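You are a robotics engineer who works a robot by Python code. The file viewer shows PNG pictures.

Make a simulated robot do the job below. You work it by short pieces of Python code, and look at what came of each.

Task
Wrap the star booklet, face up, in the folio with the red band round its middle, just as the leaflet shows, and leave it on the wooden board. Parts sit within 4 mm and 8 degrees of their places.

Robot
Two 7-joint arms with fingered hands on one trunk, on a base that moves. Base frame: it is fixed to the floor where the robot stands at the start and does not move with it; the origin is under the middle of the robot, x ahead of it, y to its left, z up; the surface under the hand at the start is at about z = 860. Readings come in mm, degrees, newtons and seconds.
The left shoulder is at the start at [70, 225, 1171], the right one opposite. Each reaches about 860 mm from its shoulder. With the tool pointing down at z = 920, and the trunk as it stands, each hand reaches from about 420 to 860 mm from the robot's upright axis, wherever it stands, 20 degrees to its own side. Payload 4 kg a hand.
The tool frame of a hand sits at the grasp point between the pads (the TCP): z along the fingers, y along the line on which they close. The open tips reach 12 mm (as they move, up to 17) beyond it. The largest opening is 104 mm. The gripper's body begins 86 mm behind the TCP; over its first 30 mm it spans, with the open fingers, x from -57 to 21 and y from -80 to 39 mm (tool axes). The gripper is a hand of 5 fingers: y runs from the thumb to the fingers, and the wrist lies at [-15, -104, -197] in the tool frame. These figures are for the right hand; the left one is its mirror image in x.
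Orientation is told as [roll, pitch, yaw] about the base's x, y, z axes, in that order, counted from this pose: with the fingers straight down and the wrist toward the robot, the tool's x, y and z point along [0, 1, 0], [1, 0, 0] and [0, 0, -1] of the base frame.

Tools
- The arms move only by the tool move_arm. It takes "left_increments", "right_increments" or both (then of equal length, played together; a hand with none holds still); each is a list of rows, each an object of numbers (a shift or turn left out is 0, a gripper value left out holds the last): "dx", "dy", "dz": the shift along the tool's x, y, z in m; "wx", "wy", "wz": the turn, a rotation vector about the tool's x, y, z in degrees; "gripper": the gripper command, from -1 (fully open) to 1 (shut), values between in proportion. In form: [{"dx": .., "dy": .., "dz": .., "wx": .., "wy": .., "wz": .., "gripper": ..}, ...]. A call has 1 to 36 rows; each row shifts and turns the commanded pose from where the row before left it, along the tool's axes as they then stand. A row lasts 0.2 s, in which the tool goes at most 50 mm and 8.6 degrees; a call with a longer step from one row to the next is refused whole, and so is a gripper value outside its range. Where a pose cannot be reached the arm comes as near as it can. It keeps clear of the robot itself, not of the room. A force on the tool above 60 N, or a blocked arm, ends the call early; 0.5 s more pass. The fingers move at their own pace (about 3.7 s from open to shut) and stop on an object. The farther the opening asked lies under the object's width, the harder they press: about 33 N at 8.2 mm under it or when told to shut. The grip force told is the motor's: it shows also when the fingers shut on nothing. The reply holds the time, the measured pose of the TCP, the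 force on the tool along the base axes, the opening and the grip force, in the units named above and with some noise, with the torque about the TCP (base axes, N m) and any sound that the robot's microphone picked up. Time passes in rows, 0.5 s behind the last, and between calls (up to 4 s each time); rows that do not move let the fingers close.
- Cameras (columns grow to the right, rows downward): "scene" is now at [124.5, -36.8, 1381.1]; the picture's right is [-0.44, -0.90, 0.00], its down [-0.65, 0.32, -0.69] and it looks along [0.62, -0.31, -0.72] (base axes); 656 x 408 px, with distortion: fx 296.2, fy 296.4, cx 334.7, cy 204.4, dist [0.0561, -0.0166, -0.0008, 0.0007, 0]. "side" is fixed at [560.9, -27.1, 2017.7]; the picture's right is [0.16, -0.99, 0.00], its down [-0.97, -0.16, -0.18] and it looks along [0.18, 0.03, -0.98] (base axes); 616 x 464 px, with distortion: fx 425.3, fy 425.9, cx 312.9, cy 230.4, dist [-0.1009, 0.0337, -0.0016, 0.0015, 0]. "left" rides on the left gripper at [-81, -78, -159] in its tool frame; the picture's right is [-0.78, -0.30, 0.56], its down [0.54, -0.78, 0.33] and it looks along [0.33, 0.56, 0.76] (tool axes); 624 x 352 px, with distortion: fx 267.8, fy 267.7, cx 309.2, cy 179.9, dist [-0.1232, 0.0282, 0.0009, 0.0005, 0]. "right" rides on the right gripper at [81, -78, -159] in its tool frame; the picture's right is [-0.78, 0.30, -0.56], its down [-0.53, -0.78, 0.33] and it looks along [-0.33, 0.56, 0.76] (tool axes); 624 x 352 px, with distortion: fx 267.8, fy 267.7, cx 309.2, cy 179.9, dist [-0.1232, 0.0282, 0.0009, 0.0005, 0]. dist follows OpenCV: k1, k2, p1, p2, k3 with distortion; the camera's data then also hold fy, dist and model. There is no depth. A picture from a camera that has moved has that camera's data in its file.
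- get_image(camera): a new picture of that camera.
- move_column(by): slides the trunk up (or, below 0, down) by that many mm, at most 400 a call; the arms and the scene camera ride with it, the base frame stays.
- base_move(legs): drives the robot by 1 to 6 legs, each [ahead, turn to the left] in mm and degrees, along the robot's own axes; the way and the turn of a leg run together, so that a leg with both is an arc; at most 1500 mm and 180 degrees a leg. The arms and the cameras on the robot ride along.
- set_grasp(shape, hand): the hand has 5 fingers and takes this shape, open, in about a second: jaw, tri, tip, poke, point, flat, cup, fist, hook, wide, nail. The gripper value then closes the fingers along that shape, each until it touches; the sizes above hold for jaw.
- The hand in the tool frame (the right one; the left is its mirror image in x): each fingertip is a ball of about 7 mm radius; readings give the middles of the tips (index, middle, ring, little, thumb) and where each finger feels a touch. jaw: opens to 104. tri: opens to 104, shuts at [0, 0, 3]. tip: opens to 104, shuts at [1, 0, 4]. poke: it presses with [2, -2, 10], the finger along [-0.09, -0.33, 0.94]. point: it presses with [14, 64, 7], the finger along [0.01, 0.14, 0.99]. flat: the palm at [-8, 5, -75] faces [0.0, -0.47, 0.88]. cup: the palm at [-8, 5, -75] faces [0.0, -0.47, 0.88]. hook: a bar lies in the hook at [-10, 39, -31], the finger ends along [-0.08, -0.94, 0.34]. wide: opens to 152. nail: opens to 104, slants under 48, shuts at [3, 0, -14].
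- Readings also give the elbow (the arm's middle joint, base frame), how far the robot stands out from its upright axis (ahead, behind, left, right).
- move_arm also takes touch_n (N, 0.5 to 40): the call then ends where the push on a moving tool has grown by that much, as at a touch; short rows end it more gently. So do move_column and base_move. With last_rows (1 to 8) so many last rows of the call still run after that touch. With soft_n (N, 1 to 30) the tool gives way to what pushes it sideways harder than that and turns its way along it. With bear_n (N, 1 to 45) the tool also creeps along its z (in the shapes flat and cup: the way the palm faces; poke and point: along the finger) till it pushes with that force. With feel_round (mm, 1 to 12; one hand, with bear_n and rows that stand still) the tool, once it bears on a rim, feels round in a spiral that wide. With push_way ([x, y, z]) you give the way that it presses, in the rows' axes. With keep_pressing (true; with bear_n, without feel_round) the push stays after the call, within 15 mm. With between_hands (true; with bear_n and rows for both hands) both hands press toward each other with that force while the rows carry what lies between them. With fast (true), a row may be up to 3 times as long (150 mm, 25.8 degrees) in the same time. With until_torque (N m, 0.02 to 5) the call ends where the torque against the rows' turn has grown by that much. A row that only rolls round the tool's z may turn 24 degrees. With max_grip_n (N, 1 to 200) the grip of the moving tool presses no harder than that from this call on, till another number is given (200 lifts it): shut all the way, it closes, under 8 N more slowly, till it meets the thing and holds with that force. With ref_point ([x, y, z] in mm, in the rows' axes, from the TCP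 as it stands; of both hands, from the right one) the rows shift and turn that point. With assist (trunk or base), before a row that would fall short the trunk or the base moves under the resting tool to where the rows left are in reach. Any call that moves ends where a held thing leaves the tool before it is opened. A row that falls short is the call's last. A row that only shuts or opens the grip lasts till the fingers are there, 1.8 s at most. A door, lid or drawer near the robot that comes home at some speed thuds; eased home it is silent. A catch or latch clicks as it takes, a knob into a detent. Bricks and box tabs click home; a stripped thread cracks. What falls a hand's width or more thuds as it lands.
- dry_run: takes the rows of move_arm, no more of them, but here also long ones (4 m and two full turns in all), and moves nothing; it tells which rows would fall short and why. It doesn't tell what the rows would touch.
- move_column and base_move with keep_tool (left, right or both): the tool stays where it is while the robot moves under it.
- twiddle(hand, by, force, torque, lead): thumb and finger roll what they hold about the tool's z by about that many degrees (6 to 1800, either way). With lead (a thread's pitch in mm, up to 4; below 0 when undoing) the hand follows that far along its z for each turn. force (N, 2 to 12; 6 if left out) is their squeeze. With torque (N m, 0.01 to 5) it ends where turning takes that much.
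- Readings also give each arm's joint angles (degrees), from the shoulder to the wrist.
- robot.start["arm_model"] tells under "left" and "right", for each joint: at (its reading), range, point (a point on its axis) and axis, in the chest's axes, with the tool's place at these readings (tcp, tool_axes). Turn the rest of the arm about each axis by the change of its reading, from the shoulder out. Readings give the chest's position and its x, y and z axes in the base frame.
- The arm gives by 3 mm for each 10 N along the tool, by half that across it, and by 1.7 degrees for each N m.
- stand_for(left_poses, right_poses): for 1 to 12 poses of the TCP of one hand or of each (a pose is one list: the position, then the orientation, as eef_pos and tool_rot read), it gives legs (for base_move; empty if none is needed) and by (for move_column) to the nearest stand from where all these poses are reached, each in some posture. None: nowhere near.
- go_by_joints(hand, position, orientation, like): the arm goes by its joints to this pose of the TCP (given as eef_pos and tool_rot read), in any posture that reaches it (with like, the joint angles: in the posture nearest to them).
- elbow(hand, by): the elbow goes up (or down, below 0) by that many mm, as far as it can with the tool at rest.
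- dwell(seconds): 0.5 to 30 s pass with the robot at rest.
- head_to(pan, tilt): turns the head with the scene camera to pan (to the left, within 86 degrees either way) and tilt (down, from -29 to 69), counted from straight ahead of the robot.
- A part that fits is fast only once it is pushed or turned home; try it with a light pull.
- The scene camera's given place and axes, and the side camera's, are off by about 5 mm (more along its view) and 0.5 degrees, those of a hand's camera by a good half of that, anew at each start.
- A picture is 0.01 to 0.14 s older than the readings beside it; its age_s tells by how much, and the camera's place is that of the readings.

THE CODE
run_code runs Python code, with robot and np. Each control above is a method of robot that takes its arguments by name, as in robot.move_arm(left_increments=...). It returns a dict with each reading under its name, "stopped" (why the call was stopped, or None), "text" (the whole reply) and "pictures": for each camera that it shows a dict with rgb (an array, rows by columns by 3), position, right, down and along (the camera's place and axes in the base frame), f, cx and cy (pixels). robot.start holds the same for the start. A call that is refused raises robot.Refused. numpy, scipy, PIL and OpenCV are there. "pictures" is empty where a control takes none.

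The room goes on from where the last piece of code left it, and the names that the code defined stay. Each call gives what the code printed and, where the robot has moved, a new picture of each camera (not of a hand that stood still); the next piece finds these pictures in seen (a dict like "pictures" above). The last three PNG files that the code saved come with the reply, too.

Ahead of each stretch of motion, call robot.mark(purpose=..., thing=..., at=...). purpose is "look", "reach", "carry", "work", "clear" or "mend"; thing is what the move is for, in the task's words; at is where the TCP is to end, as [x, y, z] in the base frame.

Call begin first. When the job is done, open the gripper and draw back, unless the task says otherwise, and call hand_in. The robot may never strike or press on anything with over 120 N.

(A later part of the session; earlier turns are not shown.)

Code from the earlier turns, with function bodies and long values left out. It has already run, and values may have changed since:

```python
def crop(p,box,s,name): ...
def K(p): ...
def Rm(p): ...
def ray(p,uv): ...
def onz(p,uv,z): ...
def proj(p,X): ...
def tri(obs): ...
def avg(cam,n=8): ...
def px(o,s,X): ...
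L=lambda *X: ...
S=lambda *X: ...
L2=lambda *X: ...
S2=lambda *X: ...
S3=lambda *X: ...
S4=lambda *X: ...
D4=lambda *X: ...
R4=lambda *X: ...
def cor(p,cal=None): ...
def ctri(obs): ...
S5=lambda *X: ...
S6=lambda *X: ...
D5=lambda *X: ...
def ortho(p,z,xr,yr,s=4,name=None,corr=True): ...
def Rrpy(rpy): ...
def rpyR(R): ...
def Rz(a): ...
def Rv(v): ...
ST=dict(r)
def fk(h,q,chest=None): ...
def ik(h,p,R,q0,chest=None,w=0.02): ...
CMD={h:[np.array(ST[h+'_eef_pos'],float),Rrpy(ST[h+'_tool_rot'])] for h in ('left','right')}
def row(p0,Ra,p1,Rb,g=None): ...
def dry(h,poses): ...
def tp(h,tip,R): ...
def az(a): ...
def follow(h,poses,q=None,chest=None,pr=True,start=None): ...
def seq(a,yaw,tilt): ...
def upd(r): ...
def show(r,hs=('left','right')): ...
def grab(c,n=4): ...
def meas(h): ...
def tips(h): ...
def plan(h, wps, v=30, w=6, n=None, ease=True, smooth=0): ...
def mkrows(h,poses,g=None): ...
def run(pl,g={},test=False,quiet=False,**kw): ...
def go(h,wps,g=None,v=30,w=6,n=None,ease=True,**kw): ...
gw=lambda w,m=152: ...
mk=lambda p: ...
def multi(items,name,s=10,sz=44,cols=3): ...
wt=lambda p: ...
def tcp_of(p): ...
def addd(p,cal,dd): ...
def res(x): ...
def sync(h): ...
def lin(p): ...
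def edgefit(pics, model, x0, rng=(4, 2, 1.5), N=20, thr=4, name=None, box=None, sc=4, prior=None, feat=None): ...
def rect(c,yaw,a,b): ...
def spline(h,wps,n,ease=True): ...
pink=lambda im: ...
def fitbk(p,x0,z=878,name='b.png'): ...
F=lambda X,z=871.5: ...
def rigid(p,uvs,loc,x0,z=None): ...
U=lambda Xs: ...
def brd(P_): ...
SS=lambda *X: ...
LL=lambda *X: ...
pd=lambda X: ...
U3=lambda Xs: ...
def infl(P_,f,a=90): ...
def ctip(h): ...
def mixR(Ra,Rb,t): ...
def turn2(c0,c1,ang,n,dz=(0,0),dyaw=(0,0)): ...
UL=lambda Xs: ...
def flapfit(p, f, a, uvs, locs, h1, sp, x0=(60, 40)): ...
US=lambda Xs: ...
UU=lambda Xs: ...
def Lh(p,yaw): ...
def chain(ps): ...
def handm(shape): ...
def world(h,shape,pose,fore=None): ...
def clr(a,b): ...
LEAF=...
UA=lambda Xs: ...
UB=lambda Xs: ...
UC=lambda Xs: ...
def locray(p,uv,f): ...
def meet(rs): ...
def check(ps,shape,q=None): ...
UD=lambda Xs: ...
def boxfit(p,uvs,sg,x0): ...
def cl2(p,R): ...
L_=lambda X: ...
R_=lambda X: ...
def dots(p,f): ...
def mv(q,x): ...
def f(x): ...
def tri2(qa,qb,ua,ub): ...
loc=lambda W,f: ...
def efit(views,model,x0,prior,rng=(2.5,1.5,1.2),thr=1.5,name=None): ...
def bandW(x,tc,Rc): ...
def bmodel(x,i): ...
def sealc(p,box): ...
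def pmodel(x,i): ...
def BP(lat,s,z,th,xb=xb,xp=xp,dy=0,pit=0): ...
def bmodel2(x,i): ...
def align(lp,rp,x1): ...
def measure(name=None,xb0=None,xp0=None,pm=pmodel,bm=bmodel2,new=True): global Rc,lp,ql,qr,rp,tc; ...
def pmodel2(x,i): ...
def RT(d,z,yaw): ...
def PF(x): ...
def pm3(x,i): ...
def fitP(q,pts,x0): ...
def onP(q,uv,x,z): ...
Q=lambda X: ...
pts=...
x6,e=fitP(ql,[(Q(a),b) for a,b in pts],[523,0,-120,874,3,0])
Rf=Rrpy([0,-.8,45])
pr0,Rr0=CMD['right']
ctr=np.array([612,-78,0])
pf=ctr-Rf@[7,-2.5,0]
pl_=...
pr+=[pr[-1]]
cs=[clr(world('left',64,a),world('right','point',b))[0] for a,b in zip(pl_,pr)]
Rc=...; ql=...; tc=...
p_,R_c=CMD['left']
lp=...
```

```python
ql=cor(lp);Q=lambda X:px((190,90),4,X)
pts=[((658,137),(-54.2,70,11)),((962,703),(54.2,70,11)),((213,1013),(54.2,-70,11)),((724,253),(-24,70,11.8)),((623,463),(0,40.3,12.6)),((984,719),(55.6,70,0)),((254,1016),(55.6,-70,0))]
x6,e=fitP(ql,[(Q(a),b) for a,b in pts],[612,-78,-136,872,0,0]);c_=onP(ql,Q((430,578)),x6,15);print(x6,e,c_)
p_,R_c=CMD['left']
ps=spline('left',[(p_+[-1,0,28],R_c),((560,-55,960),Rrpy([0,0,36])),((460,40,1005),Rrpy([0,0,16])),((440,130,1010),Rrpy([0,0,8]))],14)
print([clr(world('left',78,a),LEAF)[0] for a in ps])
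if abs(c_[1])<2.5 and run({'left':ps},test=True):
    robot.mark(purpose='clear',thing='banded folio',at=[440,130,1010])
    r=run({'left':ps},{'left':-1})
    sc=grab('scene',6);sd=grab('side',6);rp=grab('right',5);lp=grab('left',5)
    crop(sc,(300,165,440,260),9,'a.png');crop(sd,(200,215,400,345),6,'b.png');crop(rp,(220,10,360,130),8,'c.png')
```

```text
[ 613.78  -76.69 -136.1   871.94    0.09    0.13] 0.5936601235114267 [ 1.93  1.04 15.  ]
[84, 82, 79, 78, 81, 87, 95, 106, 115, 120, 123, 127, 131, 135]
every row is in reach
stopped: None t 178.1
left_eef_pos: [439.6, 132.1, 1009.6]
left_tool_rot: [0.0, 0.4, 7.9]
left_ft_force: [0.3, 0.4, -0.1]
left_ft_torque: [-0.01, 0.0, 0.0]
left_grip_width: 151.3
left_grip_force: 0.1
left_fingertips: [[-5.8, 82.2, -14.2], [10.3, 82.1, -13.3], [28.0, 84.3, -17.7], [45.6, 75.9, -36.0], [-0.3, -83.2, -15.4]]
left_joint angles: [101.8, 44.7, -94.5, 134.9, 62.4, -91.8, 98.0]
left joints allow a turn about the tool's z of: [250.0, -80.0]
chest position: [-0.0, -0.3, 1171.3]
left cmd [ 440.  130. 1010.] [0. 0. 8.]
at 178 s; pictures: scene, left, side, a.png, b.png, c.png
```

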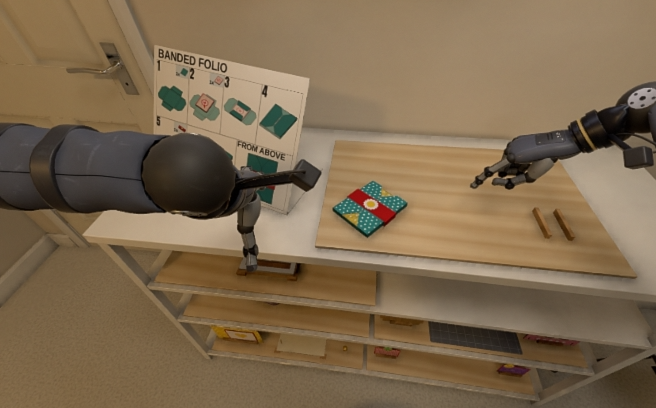

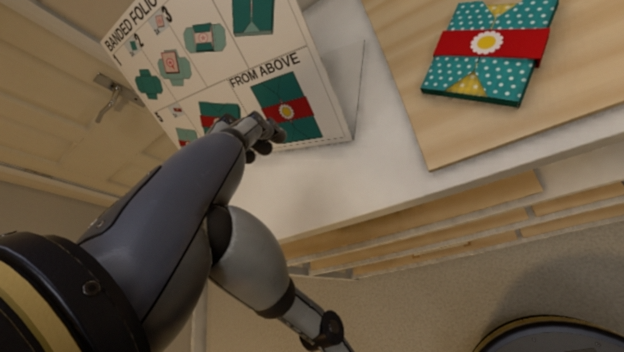

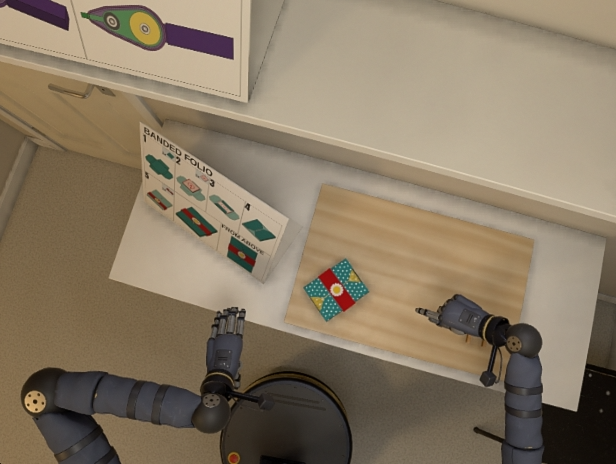

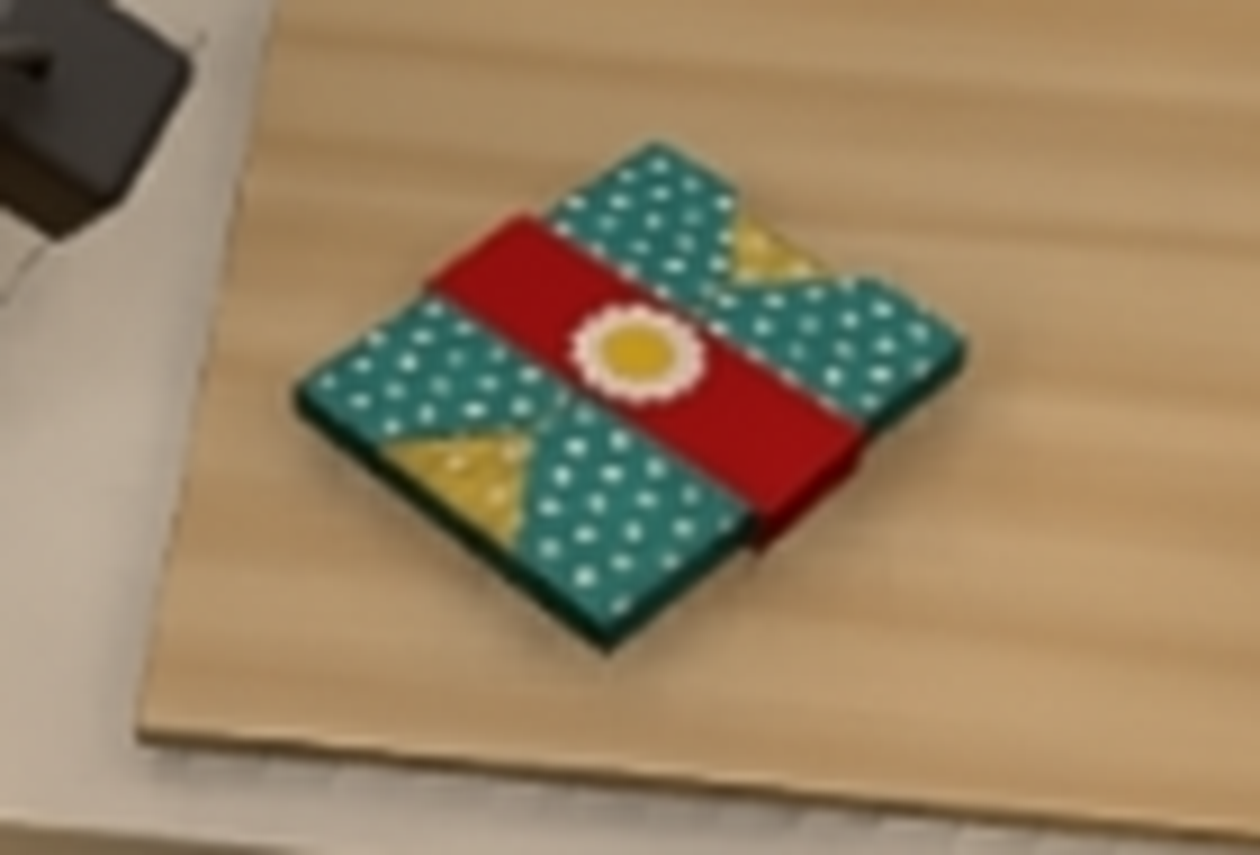

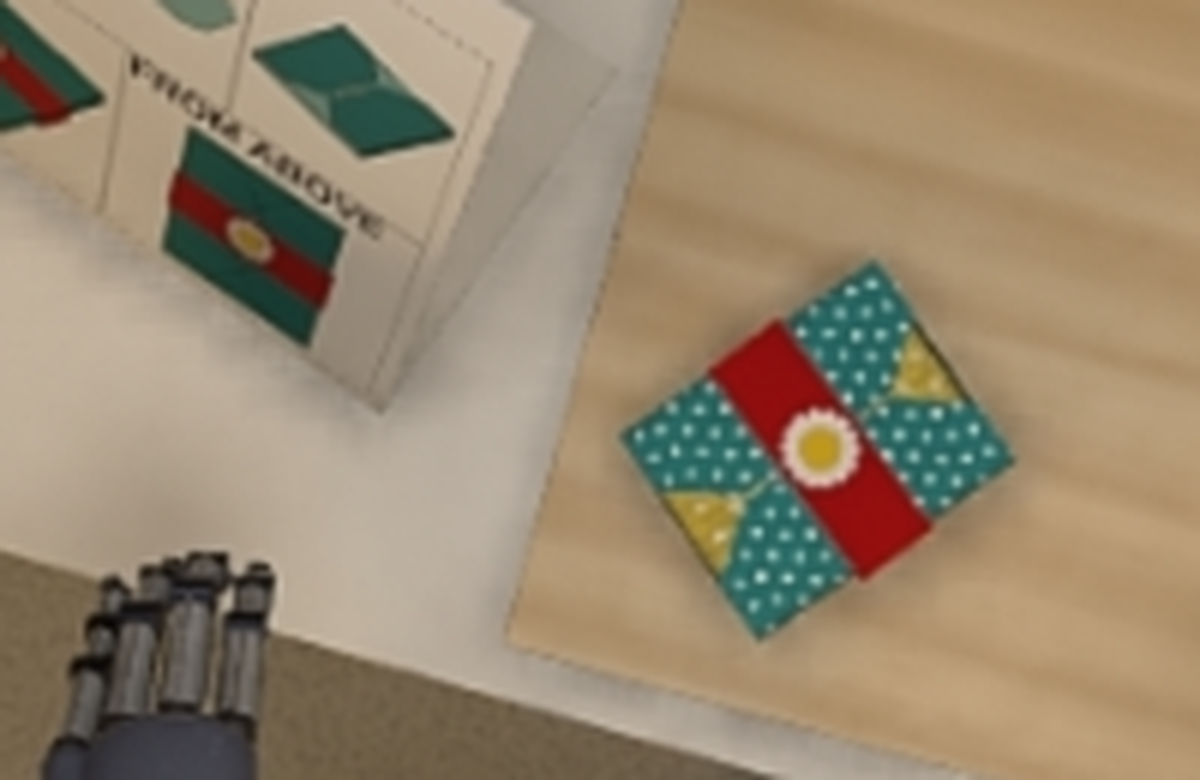

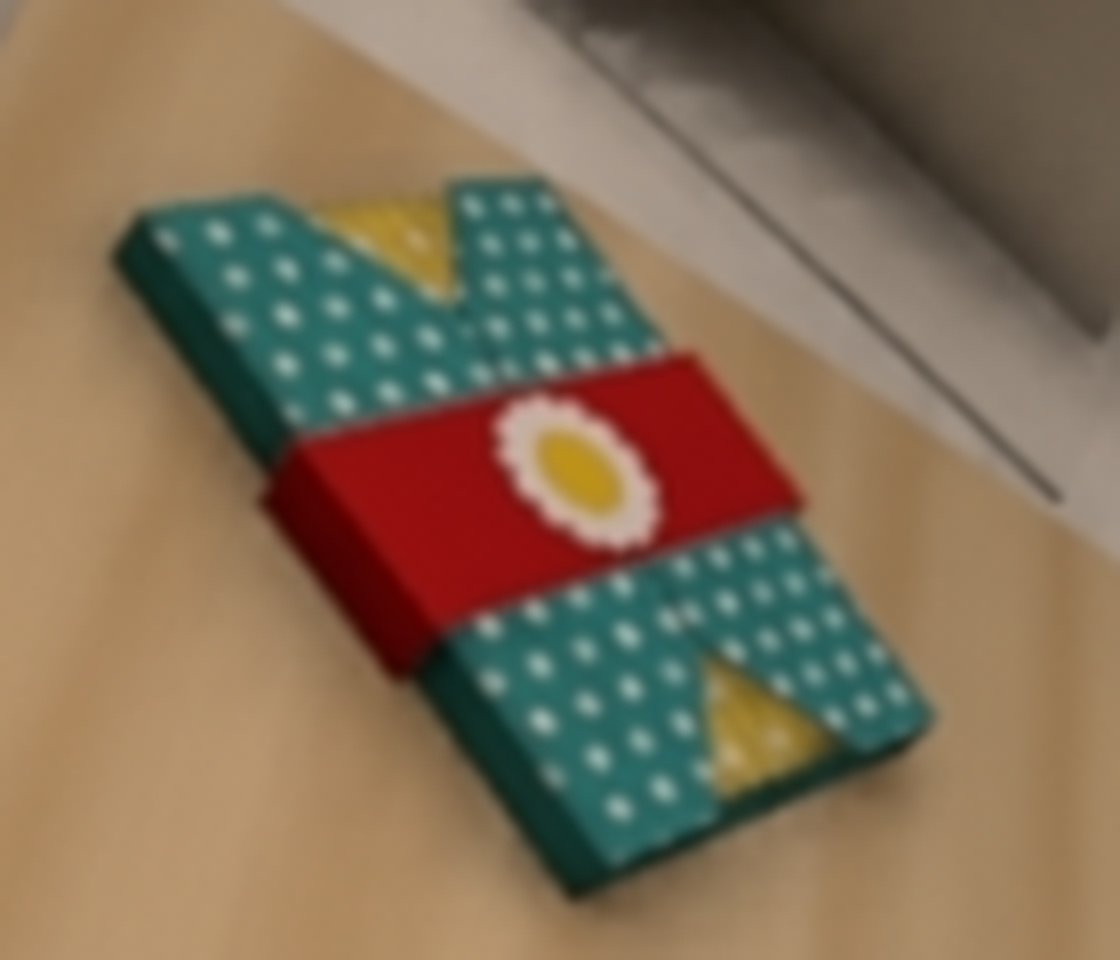

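Request:
hand_in()

```text
Handed in.
```

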